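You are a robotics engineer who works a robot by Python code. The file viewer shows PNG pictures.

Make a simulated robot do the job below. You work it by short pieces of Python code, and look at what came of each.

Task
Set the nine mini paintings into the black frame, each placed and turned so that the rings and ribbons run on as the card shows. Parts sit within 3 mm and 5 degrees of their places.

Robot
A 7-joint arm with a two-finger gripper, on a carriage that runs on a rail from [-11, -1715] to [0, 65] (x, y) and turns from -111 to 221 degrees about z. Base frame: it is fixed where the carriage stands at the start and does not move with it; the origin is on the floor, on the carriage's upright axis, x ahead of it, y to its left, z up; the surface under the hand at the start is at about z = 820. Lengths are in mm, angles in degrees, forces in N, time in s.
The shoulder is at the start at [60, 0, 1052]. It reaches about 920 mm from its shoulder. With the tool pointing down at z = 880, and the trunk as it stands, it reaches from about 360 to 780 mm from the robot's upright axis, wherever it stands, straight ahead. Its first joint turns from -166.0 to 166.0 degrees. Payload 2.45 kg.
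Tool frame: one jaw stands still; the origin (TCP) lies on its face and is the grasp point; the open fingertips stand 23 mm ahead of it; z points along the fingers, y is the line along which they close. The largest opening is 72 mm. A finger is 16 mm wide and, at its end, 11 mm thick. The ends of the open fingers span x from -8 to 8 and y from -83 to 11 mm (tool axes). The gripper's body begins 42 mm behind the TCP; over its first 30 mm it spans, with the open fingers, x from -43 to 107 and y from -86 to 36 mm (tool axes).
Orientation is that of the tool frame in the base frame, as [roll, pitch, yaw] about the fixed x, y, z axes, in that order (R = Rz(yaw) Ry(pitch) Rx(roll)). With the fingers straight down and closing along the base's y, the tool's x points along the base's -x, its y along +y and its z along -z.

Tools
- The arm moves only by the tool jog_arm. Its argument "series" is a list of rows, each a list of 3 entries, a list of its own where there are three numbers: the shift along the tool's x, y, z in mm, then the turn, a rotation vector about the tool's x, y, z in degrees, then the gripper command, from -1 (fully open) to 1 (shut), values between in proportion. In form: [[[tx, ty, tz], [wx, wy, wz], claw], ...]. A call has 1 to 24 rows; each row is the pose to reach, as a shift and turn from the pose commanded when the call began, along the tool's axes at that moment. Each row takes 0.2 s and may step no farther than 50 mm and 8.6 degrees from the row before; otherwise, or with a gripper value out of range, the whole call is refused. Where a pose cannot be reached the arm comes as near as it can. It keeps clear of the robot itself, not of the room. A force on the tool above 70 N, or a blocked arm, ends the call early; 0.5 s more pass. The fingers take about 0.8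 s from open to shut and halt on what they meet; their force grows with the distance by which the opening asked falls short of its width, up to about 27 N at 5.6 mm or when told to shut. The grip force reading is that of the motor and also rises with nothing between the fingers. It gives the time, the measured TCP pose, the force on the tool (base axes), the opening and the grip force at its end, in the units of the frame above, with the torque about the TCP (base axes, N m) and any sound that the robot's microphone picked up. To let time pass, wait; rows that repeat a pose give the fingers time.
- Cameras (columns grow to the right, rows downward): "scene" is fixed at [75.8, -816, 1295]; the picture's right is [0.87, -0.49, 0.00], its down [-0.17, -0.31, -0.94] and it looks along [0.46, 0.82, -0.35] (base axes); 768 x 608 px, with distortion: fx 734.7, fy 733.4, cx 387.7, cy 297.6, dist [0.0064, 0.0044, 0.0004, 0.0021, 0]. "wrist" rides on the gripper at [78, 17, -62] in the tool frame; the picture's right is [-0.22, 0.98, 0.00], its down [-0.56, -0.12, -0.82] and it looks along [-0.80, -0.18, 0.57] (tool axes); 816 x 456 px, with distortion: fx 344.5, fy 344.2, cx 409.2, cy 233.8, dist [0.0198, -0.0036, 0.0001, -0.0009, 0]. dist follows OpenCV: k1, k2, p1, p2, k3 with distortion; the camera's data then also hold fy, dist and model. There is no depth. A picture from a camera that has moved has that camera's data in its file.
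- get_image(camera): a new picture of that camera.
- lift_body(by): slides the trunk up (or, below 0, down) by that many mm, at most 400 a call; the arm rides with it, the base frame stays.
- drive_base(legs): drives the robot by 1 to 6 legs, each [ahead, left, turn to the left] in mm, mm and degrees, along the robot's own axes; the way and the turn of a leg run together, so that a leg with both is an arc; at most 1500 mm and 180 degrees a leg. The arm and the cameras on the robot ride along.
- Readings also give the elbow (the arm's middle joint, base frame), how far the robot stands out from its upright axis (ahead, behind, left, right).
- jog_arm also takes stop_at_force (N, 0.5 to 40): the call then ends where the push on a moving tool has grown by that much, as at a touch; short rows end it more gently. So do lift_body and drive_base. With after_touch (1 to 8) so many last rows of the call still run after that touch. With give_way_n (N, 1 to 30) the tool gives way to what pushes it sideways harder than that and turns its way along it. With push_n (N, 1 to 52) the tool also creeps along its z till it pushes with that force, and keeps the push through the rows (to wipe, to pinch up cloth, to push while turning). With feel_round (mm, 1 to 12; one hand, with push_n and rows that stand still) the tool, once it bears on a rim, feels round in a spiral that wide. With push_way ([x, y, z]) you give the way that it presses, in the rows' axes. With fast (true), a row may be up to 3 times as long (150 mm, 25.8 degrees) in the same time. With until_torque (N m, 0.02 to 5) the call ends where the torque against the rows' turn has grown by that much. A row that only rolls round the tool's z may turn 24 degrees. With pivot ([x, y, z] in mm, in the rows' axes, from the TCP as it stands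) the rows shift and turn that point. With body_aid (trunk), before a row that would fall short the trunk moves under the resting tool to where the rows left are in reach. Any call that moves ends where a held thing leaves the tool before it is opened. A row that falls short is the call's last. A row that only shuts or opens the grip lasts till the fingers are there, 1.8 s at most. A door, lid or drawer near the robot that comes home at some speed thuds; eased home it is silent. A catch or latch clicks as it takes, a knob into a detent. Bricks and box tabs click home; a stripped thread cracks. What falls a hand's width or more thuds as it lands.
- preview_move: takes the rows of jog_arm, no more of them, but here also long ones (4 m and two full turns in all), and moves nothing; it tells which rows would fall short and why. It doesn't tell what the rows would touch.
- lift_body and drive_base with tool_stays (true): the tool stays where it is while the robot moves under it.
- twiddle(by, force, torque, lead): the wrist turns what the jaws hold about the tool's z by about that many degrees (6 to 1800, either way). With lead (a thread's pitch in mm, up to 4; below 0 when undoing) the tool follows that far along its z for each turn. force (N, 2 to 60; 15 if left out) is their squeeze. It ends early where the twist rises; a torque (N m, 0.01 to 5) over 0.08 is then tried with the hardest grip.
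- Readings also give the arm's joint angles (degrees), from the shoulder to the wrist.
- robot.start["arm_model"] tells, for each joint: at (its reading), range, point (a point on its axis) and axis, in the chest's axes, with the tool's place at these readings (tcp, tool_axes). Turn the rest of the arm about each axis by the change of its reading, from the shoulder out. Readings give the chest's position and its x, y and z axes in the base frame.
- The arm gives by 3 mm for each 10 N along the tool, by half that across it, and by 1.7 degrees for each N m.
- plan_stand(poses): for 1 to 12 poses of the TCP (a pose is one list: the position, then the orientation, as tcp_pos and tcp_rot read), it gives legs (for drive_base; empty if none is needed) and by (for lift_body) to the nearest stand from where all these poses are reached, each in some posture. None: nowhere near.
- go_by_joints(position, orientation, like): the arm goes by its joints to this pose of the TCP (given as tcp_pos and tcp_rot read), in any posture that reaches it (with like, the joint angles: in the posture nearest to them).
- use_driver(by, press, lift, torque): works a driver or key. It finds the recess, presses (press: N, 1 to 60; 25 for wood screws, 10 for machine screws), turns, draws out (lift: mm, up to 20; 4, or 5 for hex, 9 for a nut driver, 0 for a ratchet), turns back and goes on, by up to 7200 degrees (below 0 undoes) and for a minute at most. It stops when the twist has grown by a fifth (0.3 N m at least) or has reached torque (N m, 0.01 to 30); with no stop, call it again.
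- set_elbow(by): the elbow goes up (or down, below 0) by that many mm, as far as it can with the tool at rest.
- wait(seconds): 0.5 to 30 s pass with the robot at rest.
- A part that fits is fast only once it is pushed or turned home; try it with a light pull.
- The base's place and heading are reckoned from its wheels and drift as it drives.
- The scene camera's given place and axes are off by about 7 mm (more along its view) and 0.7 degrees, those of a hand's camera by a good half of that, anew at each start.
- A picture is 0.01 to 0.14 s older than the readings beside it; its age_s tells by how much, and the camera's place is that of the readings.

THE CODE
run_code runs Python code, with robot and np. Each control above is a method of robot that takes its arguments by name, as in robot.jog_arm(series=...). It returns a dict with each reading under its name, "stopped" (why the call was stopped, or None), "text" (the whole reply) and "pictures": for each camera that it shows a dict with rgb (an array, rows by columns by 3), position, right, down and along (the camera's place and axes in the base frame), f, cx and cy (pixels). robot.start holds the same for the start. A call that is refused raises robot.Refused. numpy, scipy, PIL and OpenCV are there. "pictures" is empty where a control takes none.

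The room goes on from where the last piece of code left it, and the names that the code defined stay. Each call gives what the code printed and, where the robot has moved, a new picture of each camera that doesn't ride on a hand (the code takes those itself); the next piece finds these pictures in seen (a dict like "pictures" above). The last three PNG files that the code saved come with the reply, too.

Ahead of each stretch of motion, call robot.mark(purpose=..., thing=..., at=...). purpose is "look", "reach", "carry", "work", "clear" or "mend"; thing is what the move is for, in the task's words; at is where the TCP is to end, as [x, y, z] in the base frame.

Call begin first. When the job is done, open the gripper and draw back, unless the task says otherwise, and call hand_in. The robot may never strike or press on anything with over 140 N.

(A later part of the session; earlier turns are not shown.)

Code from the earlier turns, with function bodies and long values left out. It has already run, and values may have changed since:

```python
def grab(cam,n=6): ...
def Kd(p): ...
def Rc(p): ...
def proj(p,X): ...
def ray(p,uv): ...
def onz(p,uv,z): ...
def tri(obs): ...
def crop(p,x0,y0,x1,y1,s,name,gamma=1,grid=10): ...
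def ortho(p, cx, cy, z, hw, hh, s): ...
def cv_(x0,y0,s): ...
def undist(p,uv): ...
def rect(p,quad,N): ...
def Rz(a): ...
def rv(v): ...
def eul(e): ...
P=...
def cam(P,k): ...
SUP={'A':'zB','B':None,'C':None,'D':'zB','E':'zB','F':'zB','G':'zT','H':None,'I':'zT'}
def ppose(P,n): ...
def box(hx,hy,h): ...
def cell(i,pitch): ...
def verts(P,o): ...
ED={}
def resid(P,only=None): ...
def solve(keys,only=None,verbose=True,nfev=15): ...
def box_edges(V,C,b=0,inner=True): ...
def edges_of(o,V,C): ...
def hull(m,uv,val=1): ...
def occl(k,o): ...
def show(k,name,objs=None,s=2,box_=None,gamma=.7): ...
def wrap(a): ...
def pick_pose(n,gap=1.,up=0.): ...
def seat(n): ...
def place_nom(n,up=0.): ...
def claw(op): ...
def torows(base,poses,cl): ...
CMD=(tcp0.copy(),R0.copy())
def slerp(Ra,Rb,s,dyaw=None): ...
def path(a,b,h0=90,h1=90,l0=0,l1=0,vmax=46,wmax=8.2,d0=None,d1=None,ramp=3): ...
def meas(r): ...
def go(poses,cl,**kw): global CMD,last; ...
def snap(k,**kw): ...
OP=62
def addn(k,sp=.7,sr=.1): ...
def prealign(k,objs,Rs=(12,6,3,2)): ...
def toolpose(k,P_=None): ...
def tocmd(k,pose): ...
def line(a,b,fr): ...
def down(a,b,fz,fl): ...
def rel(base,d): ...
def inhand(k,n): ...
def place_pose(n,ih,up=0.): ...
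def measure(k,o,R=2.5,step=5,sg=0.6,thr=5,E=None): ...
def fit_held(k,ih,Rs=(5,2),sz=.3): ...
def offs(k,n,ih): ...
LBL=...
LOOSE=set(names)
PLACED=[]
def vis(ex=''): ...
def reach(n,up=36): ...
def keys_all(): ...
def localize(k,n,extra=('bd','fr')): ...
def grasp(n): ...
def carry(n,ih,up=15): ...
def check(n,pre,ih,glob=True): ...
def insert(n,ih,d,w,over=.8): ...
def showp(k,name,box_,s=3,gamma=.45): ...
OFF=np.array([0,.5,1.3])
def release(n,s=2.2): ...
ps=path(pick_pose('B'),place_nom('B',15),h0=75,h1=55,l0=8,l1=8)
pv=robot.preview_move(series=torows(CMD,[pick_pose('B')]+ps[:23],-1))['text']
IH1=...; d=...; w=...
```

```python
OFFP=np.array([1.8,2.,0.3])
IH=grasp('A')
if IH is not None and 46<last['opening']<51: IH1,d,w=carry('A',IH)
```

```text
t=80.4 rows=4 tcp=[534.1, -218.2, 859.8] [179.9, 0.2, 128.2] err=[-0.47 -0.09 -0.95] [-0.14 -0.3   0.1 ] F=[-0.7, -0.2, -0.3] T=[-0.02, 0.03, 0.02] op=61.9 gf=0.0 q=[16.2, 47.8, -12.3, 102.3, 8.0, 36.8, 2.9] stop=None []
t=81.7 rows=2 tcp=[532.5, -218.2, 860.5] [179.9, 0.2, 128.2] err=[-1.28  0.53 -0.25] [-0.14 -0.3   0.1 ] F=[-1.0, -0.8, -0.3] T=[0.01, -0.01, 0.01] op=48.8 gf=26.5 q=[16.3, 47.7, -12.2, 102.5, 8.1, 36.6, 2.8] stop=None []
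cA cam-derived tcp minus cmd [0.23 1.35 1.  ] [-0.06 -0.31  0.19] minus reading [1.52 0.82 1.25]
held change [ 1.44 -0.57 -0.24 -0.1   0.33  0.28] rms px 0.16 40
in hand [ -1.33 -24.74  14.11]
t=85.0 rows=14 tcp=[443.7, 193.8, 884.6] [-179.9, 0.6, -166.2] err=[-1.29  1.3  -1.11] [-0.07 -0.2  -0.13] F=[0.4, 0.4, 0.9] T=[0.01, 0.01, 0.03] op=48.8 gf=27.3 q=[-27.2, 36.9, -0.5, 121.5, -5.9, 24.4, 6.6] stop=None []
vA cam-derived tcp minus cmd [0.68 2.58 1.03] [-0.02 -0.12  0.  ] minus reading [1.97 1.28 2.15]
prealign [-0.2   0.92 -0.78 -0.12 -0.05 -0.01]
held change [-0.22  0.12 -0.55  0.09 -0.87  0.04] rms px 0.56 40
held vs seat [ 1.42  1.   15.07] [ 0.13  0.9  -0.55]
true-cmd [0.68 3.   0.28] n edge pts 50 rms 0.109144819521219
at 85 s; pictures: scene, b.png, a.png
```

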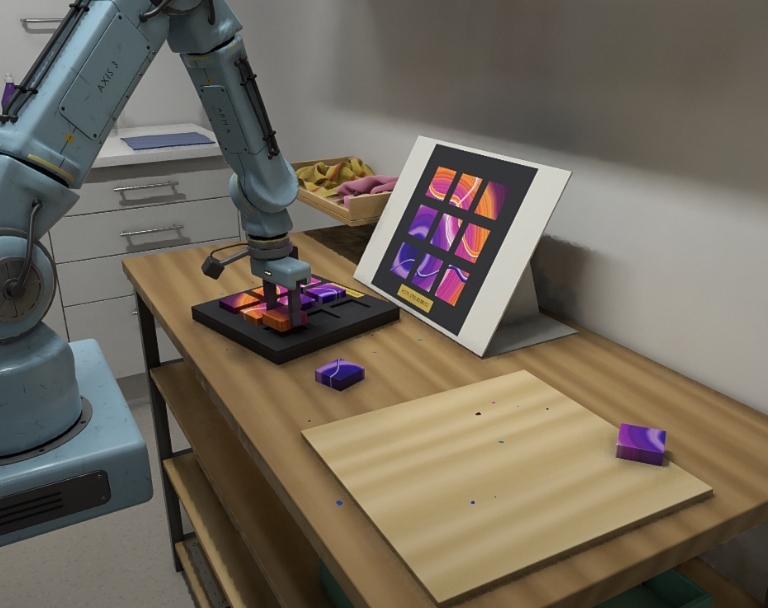

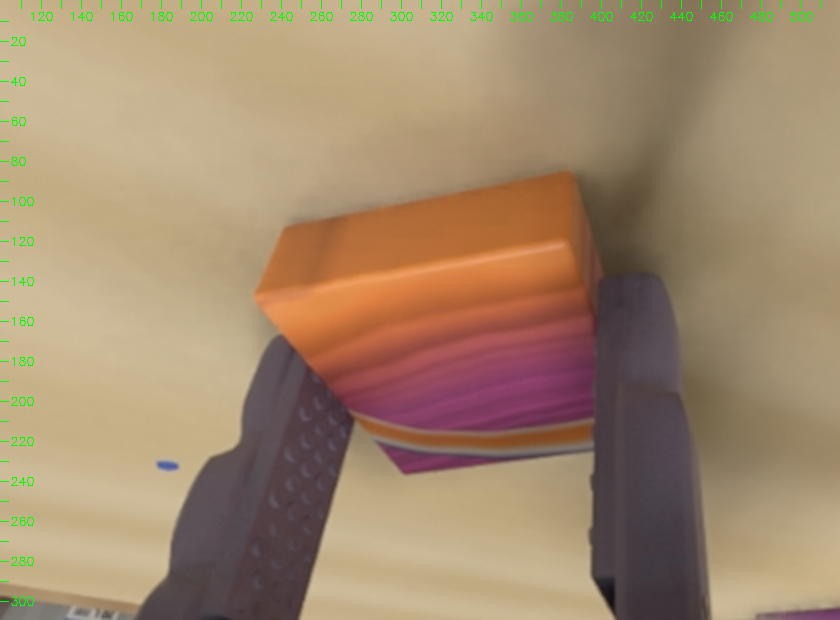

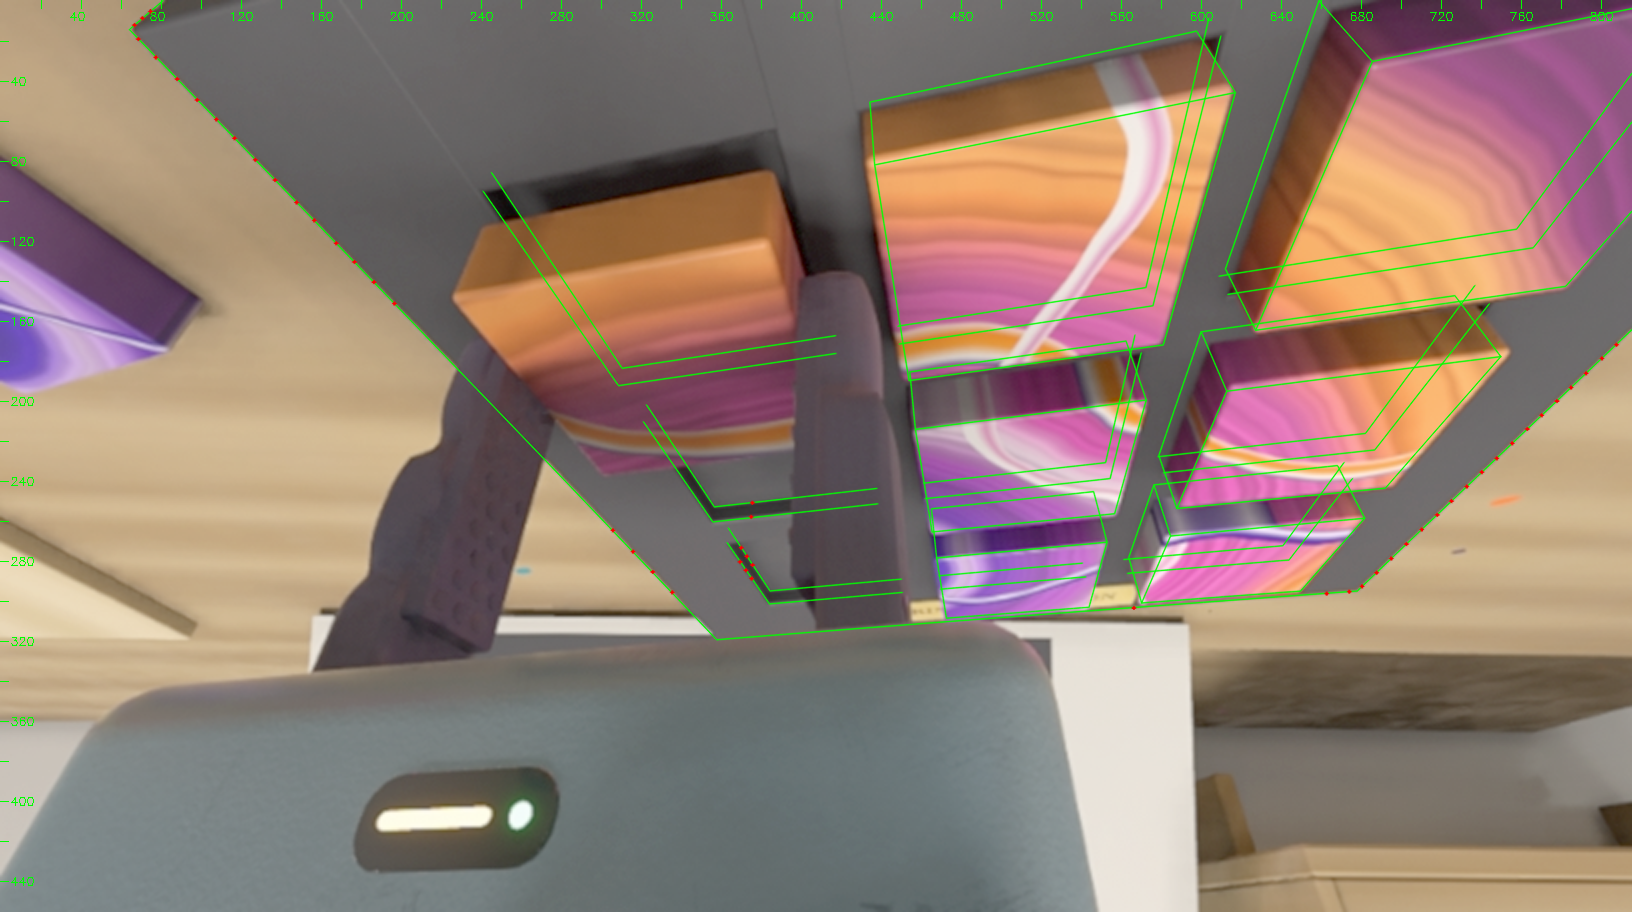

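```python
d,w=offs('vA','A',IH)
showp('vA','a.png',(200,0,640,290),s=4)
```

```text
held vs seat [ 1.26  0.82 14.99] [-0.1   0.07  0.  ]
at 85 s; pictures: a.png
```

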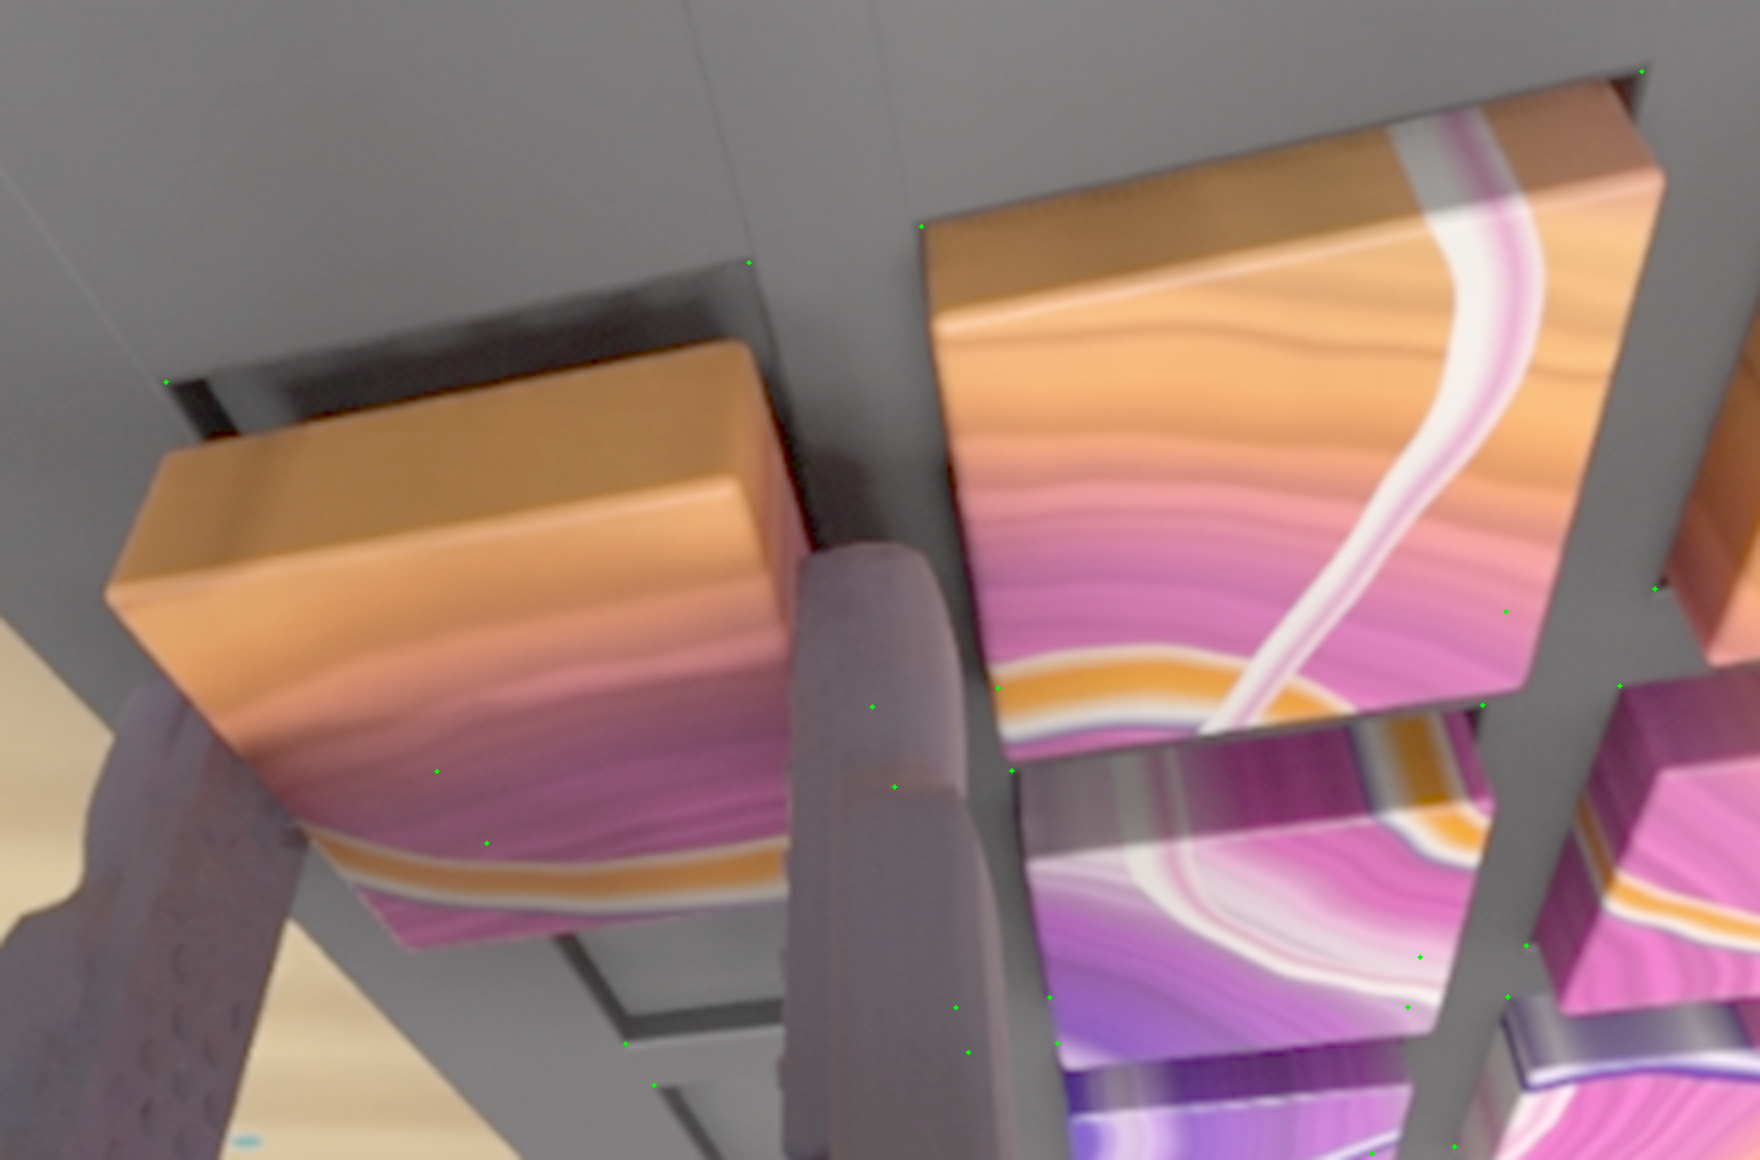

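```python
if insert('A',IH,d+[0,-.1,0],w,over=.5):
    release('A'); reach('G'); localize('hG','G',extra=('bd','fr')); show('hG','a.png',gamma=.6)
```

```text
t=86.2 rows=5 tcp=[445.3, 191.9, 870.4] [-179.9, 0.5, -166.2] err=[-0.69  0.46  0.17] [-0.1  -0.1  -0.13] F=[0.7, 0.2, 4.7] T=[-0.08, 0.11, 0.04] op=48.8 gf=27.1 q=[-26.9, 38.9, -0.4, 121.4, -5.4, 22.2, 6.9] stop=None []
sA cam-derived tcp minus cmd [-0.02  2.64  2.08] [-0.06 -0.02  0.04] minus reading [0.67 2.18 1.91]
prealign [ 0.5   0.27 -0.63 -0.06 -0.1  -0.09]
held vs seat [-0.27  0.27  0.84] [-0.09  0.15 -0.05]
SEATED
t=88.1 rows=4 tcp=[445.4, 192.8, 893.0] [-179.9, 0.5, -166.2] err=[ 0.12 -0.73 -1.23] [-0.1  -0.1  -0.13] F=[-0.3, 0.3, 0.3] T=[-0.02, -0.01, 0.04] op=61.9 gf=0.1 q=[-27.2, 35.9, -0.5, 121.5, -6.2, 25.6, 6.3] stop=None []
t=90.0 rows=8 tcp=[461.4, 39.7, 888.8] [179.8, 0.2, -160.4] err=[-0.1   0.15  1.29] [ 0.26 -0.12 -0.17] F=[0.1, 0.2, 0.5] T=[-0.01, 0.03, 0.0] op=61.9 gf=0.1 q=[-3.3, 34.8, 2.7, 126.5, -9.6, 21.6, -15.6] stop=None []
hG cam-derived tcp minus cmd [0.74 1.35 1.13] [0.34 0.01 0.04] minus reading [ 0.84  1.2  -0.15]
prealign [ 0.49 -1.02  3.11 -0.28  0.54  0.17]
cw [ 2.21  1.39 -5.73 -0.36  0.28 -0.24] [0.23 0.56 0.48 0.03 0.04 0.03]
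sz [49.2  17.38] [0.05 0.05]
zT [821.02] [0.73]
zB [829.4] [0.72]
fr [502.56 250.11 103.71 845.03] [0.28 0.27 0.05 0.72]
frd [249.34 124.31 124.68  65.81  51.91   5.44] [0.24 0.14 0.14 0.07 0.11 0.02]
pG [ 470.94   13.8  -160.16] [0.23 0.23 0.11]
n_hG [ 0.08 -1.01  1.77 -0.17  0.24  0.09] [0.23 0.24 0.21 0.04 0.05 0.04]
true-cmd [0.54 0.27 2.54]
in tool [  0.33 -27.72  51.54]
at 90 s; pictures: scene, b.png, a.png
```

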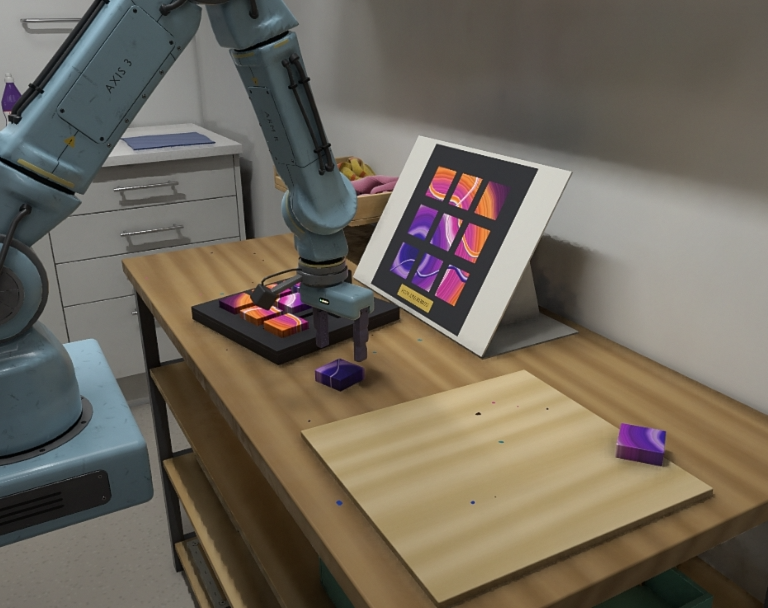

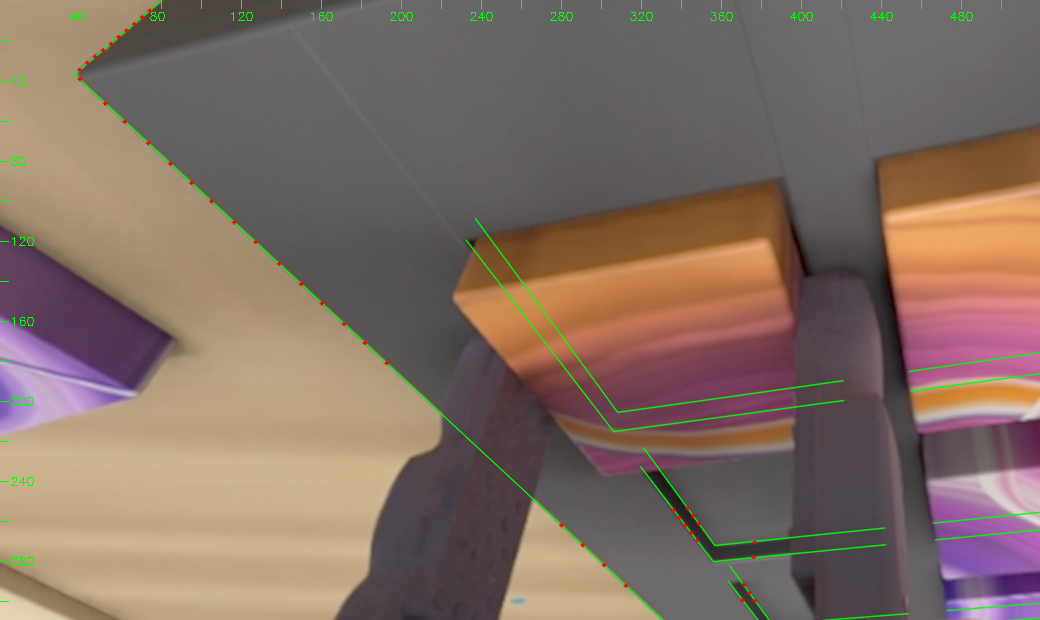

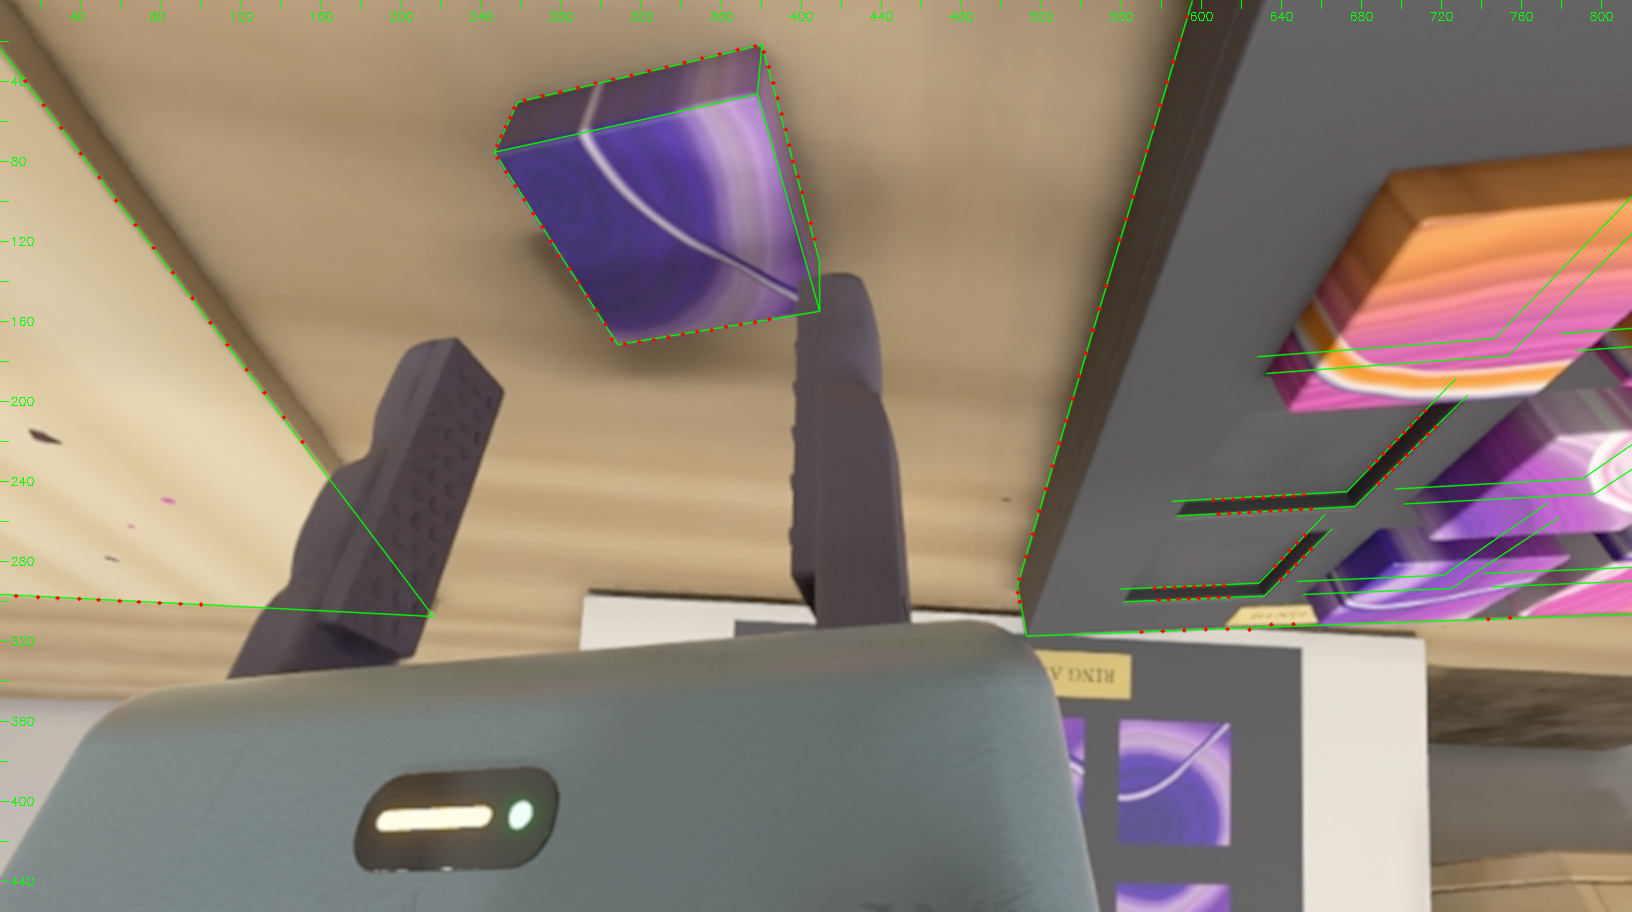

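```python
ED.pop(('hG','fr')); sd=solve(keys_all(),nfev=12,verbose=False); print(P['sz'],P['n_hG'],inhand('hG','G')[0])
OFFP=np.array([2.,2.4,0.3])
IH=grasp('G')
if IH is not None and 46<last['opening']<51: IH1,d,w=carry('G',IH); offs('vG','G',IH); showp('vG','b.png',(40,0,640,290))
```

```text
[49.05 17.34] [ 0.42 -1.42  1.35 -0.14  0.11 -0.1 ] [  0.68 -27.46  50.84]
t=91.1 rows=4 tcp=[461.3, 39.3, 850.1] [179.8, 0.2, -160.4] err=[ 0.59 -0.25 -0.48] [ 0.45 -0.   -0.22] F=[0.5, 0.4, 0.8] T=[-0.01, -0.01, -0.02] op=61.9 gf=0.0 q=[-4.0, 40.1, 1.9, 126.5, -8.5, 15.6, -13.6] stop=None []
t=92.3 rows=2 tcp=[460.3, 37.4, 849.7] [-179.6, 0.1, -160.4] err=[-0.75 -1.21 -0.88] [-0.15 -0.11 -0.23] F=[-0.7, 0.0, 0.0] T=[0.02, 0.03, 0.0] op=48.8 gf=26.9 q=[-4.8, 40.1, 1.0, 126.6, -8.7, 15.2, -13.1] stop=None []
cG cam-derived tcp minus cmd [ 1.01  0.35 -0.16] [-0.18 -0.16 -0.07] minus reading [1.75 1.56 0.72]
held change [-0.52  0.47 -0.22  0.29  0.28  0.54] rms px 0.17 41
in hand [  0.33 -24.91  13.71]
t=96.2 rows=16 tcp=[604.6, 206.1, 884.7] [-179.8, 0.3, 103.6] err=[ 0.41  0.82 -0.54] [ 0.17 -0.21 -0.29] F=[-0.1, -0.8, -0.6] T=[0.0, -0.01, -0.02] op=48.8 gf=26.7 q=[-35.7, 53.1, -24.7, 87.3, 13.1, 53.5, 62.8] stop=None []
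vG cam-derived tcp minus cmd [1.63 0.67 0.13] [ 0.09 -0.2  -0.18] minus reading [ 1.22 -0.15  0.67]
prealign [ 2.   -1.74  0.95  0.65  0.19 -0.31]
held change [ 0.14  0.32 -0.11  0.25 -0.25  0.13] rms px 0.2 41
held vs seat [-1.1  -0.34 15.06] [-0.12  0.07 -0.41]
true-cmd [2.27 0.97 0.35] n edge pts 75 rms 0.38973567299679396
held vs seat [-1.37 -0.13 14.81] [-0.3  -0.14 -0.31]
at 96 s; pictures: scene, a.png, b.png
```

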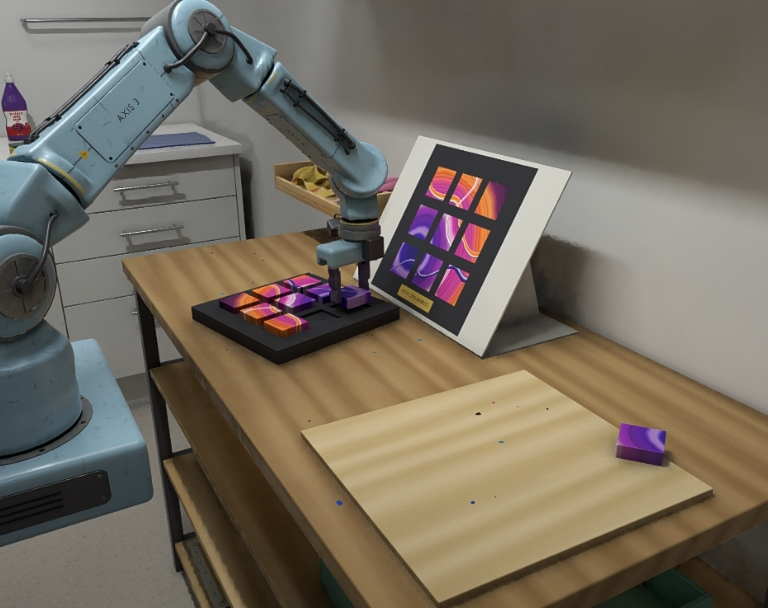

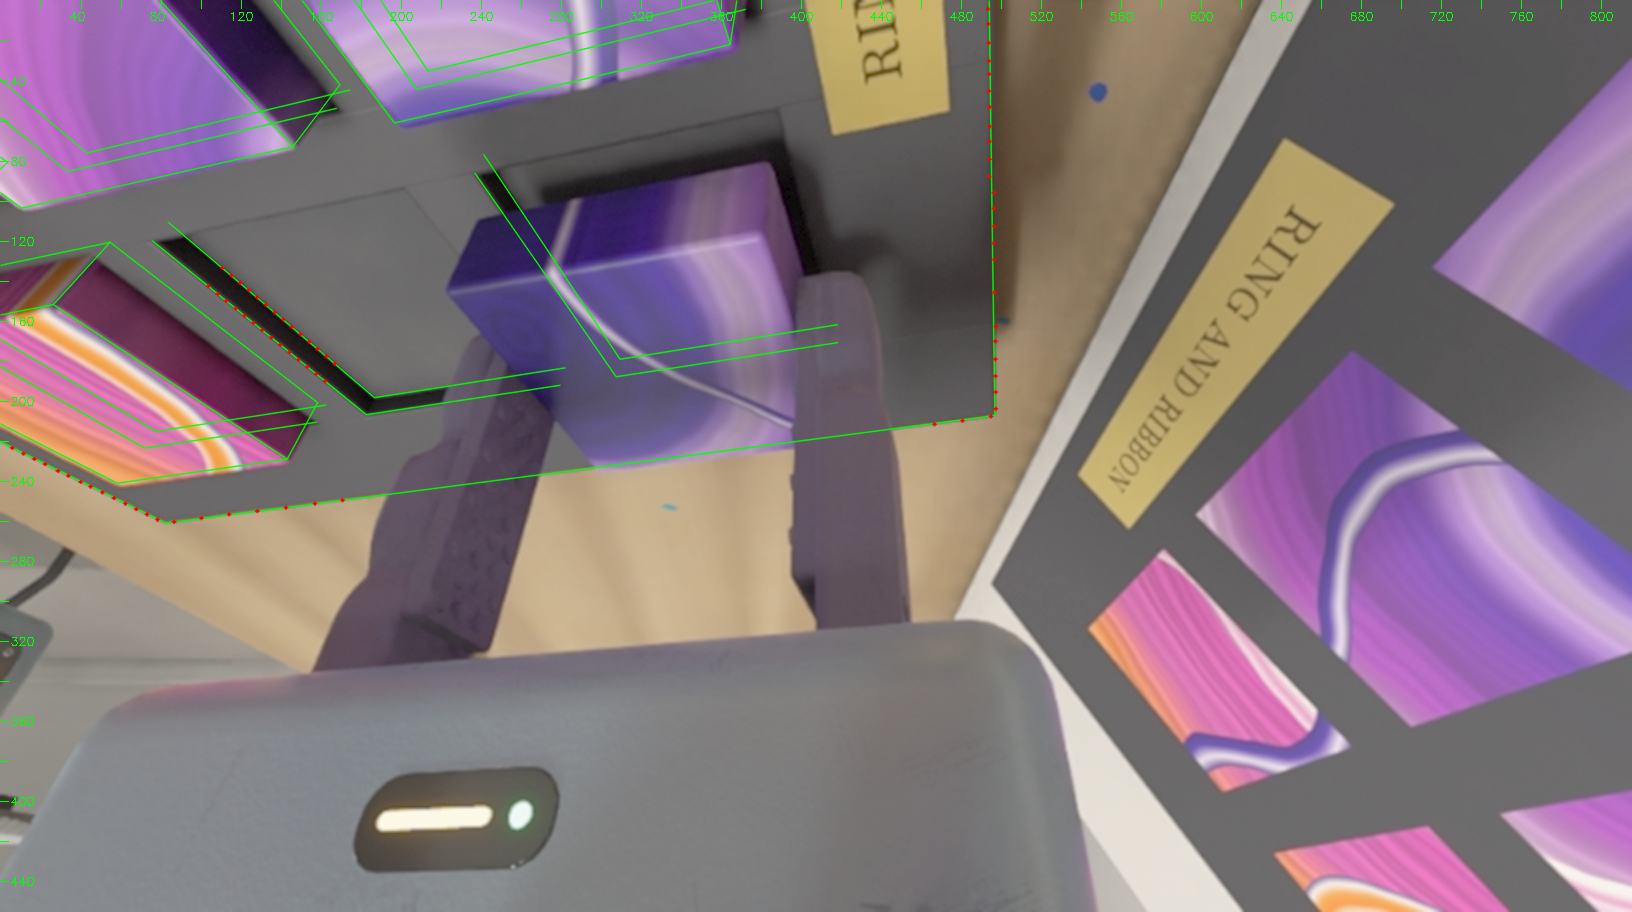

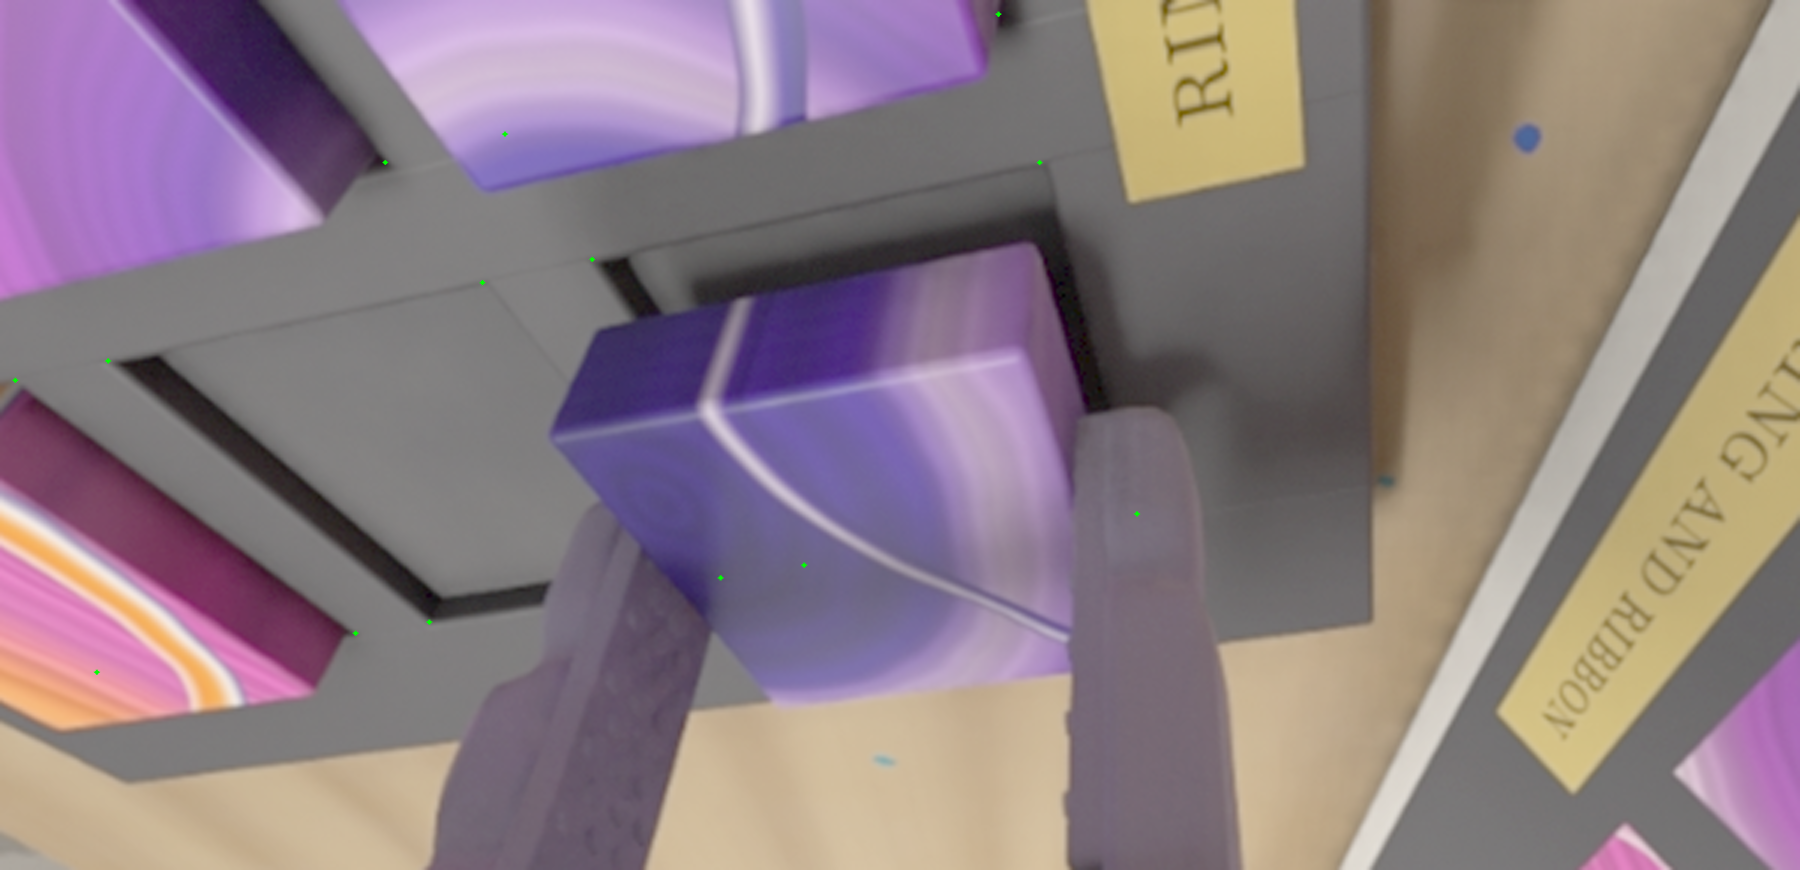

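```python
if insert('G',IH1,np.array([-1.15,0.1,d[2]]),w,over=.6):
    release('G'); OFF=np.array([1,.8,.8])
    p,R=pick_pose('D',gap=4,up=36); ps=path(CMD,(p-OFF,R),h0=45,h1=60)
    # clearance of the hand to the card along the way
    Vc=verts(P,'cd'); nrm=np.cross(Vc[3]-Vc[0],Vc[1]-Vc[0]); nrm/=np.linalg.norm(nrm); nrm*=np.sign(nrm[2])
    body=np.array([[x,y,z] for x in(-45,110) for y in(-90,45) for z in(-42,-110)]+[[x,y,23] for x in(-8,8) for y in(-75,12)])
    for q,Rq in ps:
        X=q+body@Rq.T; X=X[X[:,1]>-60]
        if len(X): print(q,round(((X-Vc[0])@nrm).min()))
    print(robot.preview_move(series=torows(CMD,ps+[pick_pose('D',gap=4)],-1))['text'])
```

```text
t=97.4 rows=5 tcp=[604.5, 207.5, 868.7] [-179.7, 0.4, 104.0] err=[ 0.53  0.9  -0.88] [ 0.05 -0.13 -0.3 ] F=[0.7, -0.7, 2.4] T=[0.05, 0.18, -0.02] op=48.8 gf=27.1 q=[-35.4, 54.5, -23.9, 87.2, 14.0, 51.9, 62.5] stop=None []
sG cam-derived tcp minus cmd [1.85 1.54 1.17] [ 0.25 -0.23 -0.05] minus reading [1.32 0.64 2.05]
prealign [ 0.81 -1.2   0.52  0.23  0.2  -0.22]
held vs seat [-0.23 -0.17  0.49] [ 0.04 -0.25  0.02]
SEATED
t=99.3 rows=4 tcp=[608.3, 207.4, 893.3] [-179.5, 0.2, 104.1] err=[ 2.06  0.05 -0.26] [ 0.19  0.11 -0.2 ] F=[0.9, 0.5, 0.7] T=[0.01, 0.02, 0.01] op=62.1 gf=0.1 q=[-35.7, 52.6, -24.8, 86.5, 12.1, 55.1, 62.3] stop=None []
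[607.4  201.38 901.76] 73
[610.98 182.15 909.93] 74
[616.64 151.61 917.14] 72
[624.27 110.27 923.47] 68
[631.93  68.67 927.89] 63
[639.61  26.96 931.05] 57
[647.3  -14.81 933.2 ] 50
[654.98 -56.61 934.45] 51
[662.67 -98.44 934.8 ] 100
[ 670.36 -140.26  934.2 ] 96
every row is in reach
at 99 s; pictures: scene, b.png
```

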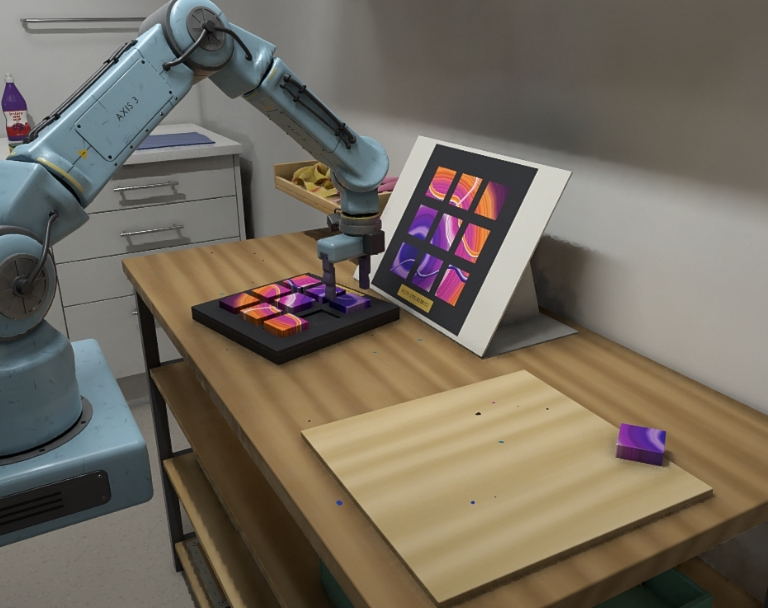

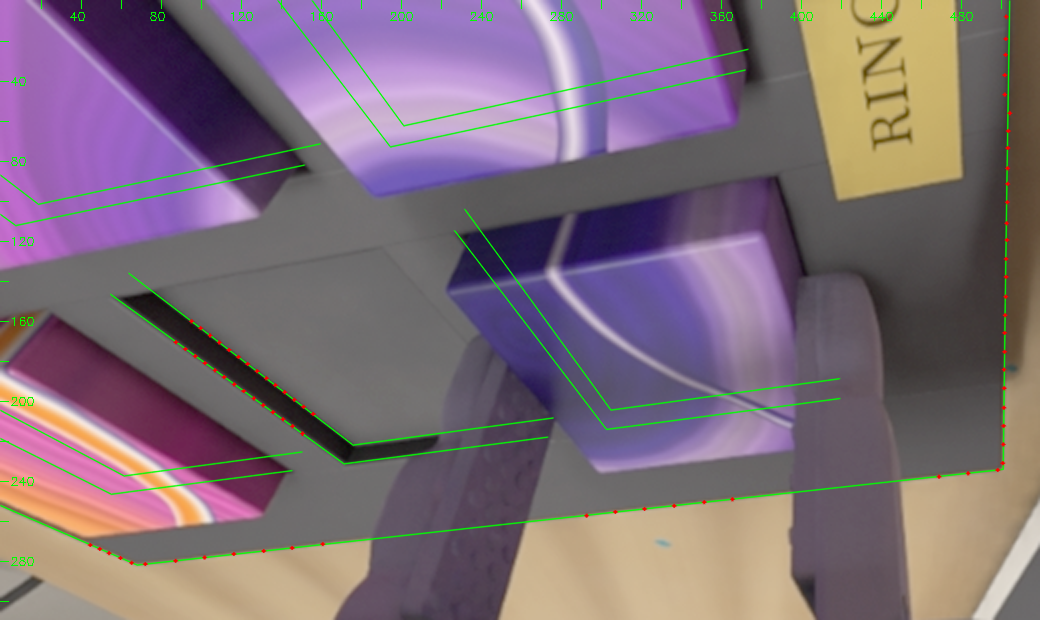

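```python
reach('D'); localize('hD','D',extra=('bd',)); show('hD','a.png',gamma=.6)
```

```text
t=103.0 rows=16 tcp=[701.0, -317.9, 895.7] [179.8, -0.1, 127.8] err=[-2.11  0.66 -0.84] [ 0.2 -0.1 -0.3] F=[0.3, -0.4, 0.8] T=[-0.01, 0.02, 0.01] op=62.1 gf=0.1 q=[21.8, 71.9, -16.2, 37.8, -8.2, 85.0, -4.7] stop=None []
hD cam-derived tcp minus cmd [-0.82  0.2   0.81] [ 0.12 -0.15 -0.18] minus reading [ 1.28 -0.46  1.65]
prealign [-1.1   1.13 -2.25 -0.33 -0.06  0.2 ]
cw [ 2.21  1.4  -5.82 -0.36  0.27 -0.23] [0.22 0.55 0.47 0.03 0.04 0.03]
sz [49.07 17.35] [0.05 0.04]
zT [821.57] [0.72]
zB [829.92] [0.71]
fr [502.31 250.26 103.69 845.18] [0.26 0.26 0.05 0.71]
frd [249.01 124.16 124.48  65.73  51.79   5.45] [0.24 0.13 0.14 0.07 0.11 0.02]
pD [ 681.66 -335.51   38.17] [0.35 0.35 0.12]
n_hD [-0.65  0.65 -1.26 -0.04  0.04  0.12] [0.35 0.33 0.28 0.08 0.07 0.07]
true-cmd [-1.37  0.87 -0.43]
in tool [ -1.68 -26.91  48.77]
at 103 s; pictures: scene, a.png
```

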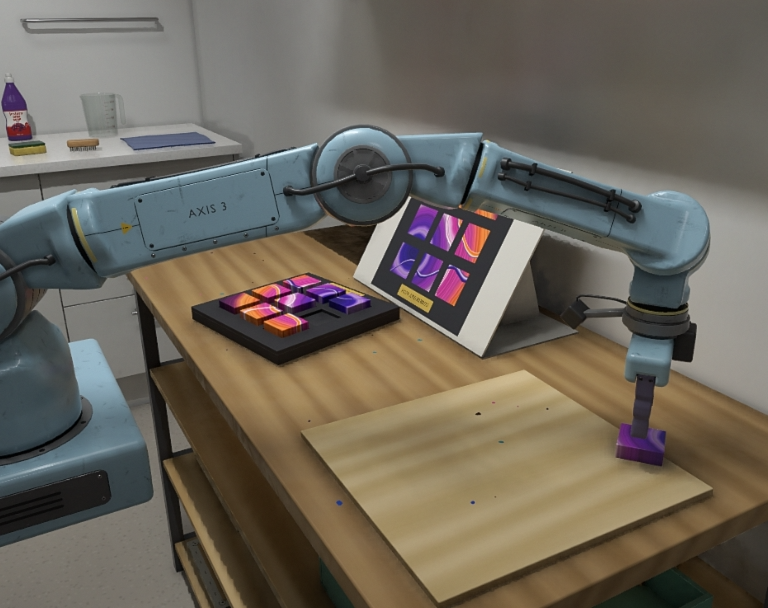

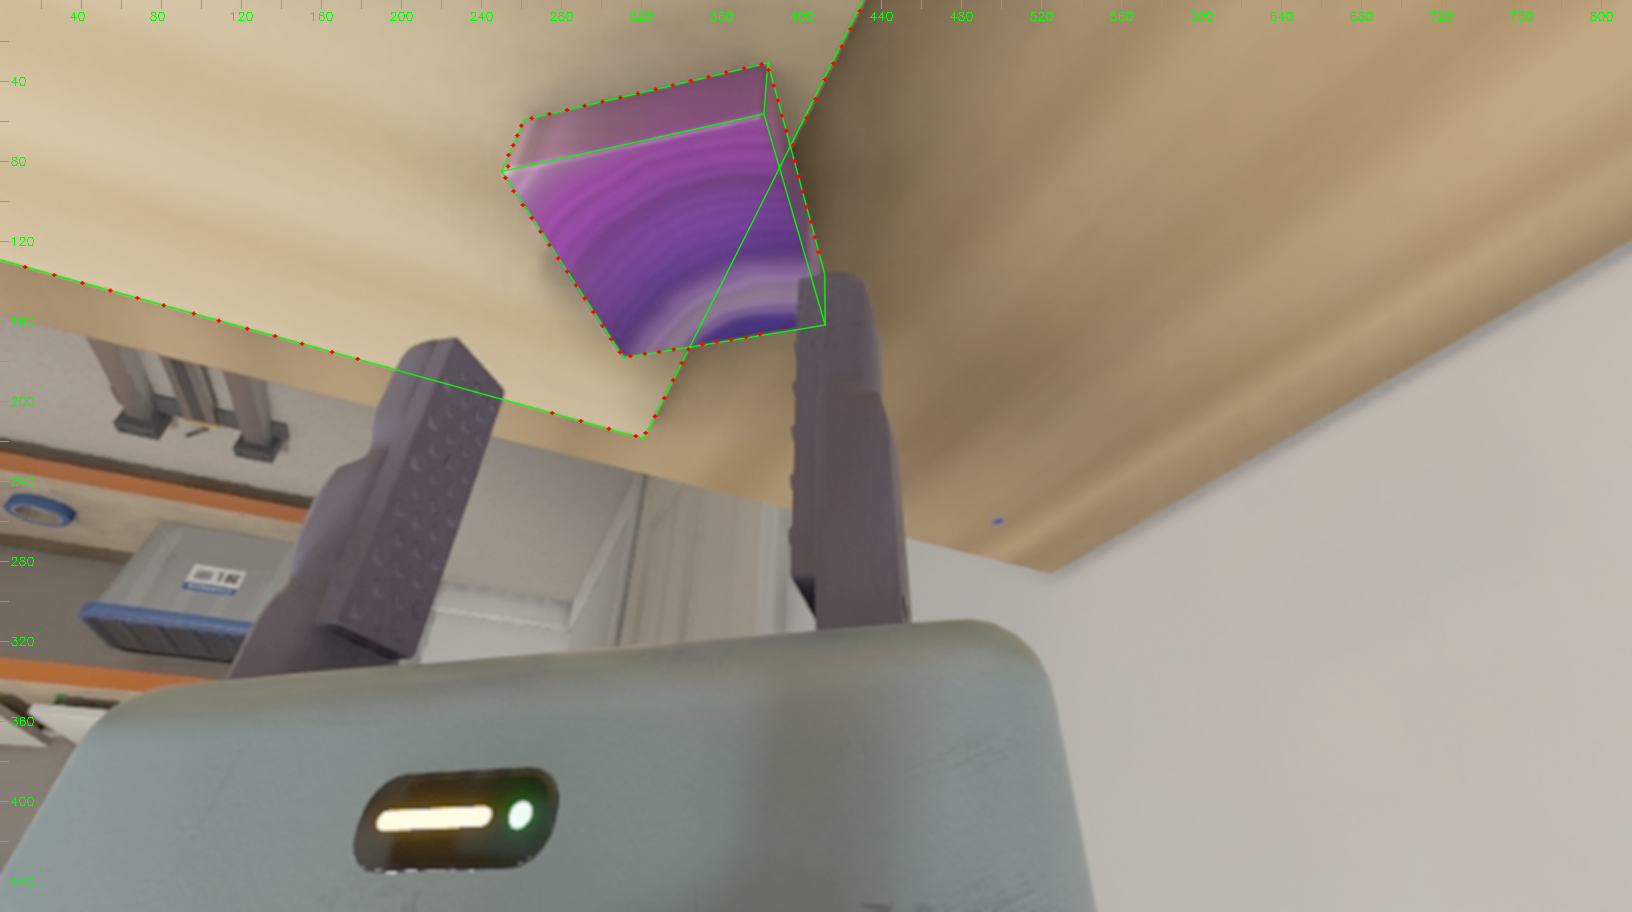

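```python
ps=path(pick_pose('D'),place_nom('D',15),h0=75,h1=55,l0=8,l1=8)
pv=robot.preview_move(series=torows(CMD,[tocmd('hD',pick_pose('D',gap=4))]+ps[:23],-1))['text']; print(len(ps),pv)
if 'every row' in pv:
    OFFP=np.array([1.,2.4,0.3])
    IH=grasp('D')
    if IH is not None and 46<last['opening']<51: IH1,d,w=carry('D',IH); offs('vD','D',IH); showp('vD','b.png',(180,0,640,290),s=4)
```

```text
17 every row is in reach
t=104.3 rows=4 tcp=[702.8, -317.9, 860.4] [-179.9, 0.1, 128.3] err=[-1.88  1.47 -1.31] [-0.06 -0.09  0.06] F=[-0.6, 0.5, 0.5] T=[-0.02, -0.01, 0.02] op=62.1 gf=0.1 q=[21.9, 75.5, -15.9, 35.7, -7.8, 83.0, -3.8] stop=None []
t=105.5 rows=2 tcp=[703.8, -319.7, 860.7] [-179.8, 0.1, 128.3] err=[-0.1   0.29 -1.01] [-0.12 -0.01  0.06] F=[1.0, 0.3, 0.2] T=[0.01, 0.01, 0.02] op=48.7 gf=27.0 q=[22.0, 75.5, -15.9, 35.8, -7.8, 83.1, -4.0] stop=None []
cD cam-derived tcp minus cmd [0.49 1.31 1.39] [-0.11 -0.06  0.18] minus reading [0.59 1.02 2.4 ]
held change [-0.02  1.43 -0.4  -1.55  0.55  0.39] rms px 0.3 42
in hand [  1.13 -24.66  15.55]
t=109.4 rows=17 tcp=[510.8, 209.1, 887.4] [-179.9, 0.8, -166.2] err=[-0.98  0.95  0.08] [-0.03 -0.14 -0.29] F=[0.9, -0.3, -0.7] T=[0.0, -0.03, -0.02] op=48.7 gf=27.0 q=[-25.5, 41.8, -0.7, 107.9, -8.3, 34.3, 1.8] stop=None []
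vD cam-derived tcp minus cmd [1.81 1.87 2.7 ] [ 0.02 -0.28  0.05] minus reading [2.8  0.92 2.62]
prealign [-0.79  1.18 -0.9  -0.01  0.08 -0.08]
held change [-0.22  0.01  0.12  0.12  0.28  0.17] rms px 0.27 39
held vs seat [ 0.35 -0.08 16.39] [-0.13 -0.32  0.17]
true-cmd [1.18 2.69 1.62] n edge pts 54 rms 0.08709391944110087
held vs seat [ 0.29 -0.29 16.27] [-0.23 -0.01  0.05]
at 109 s; pictures: scene, a.png, b.png
```

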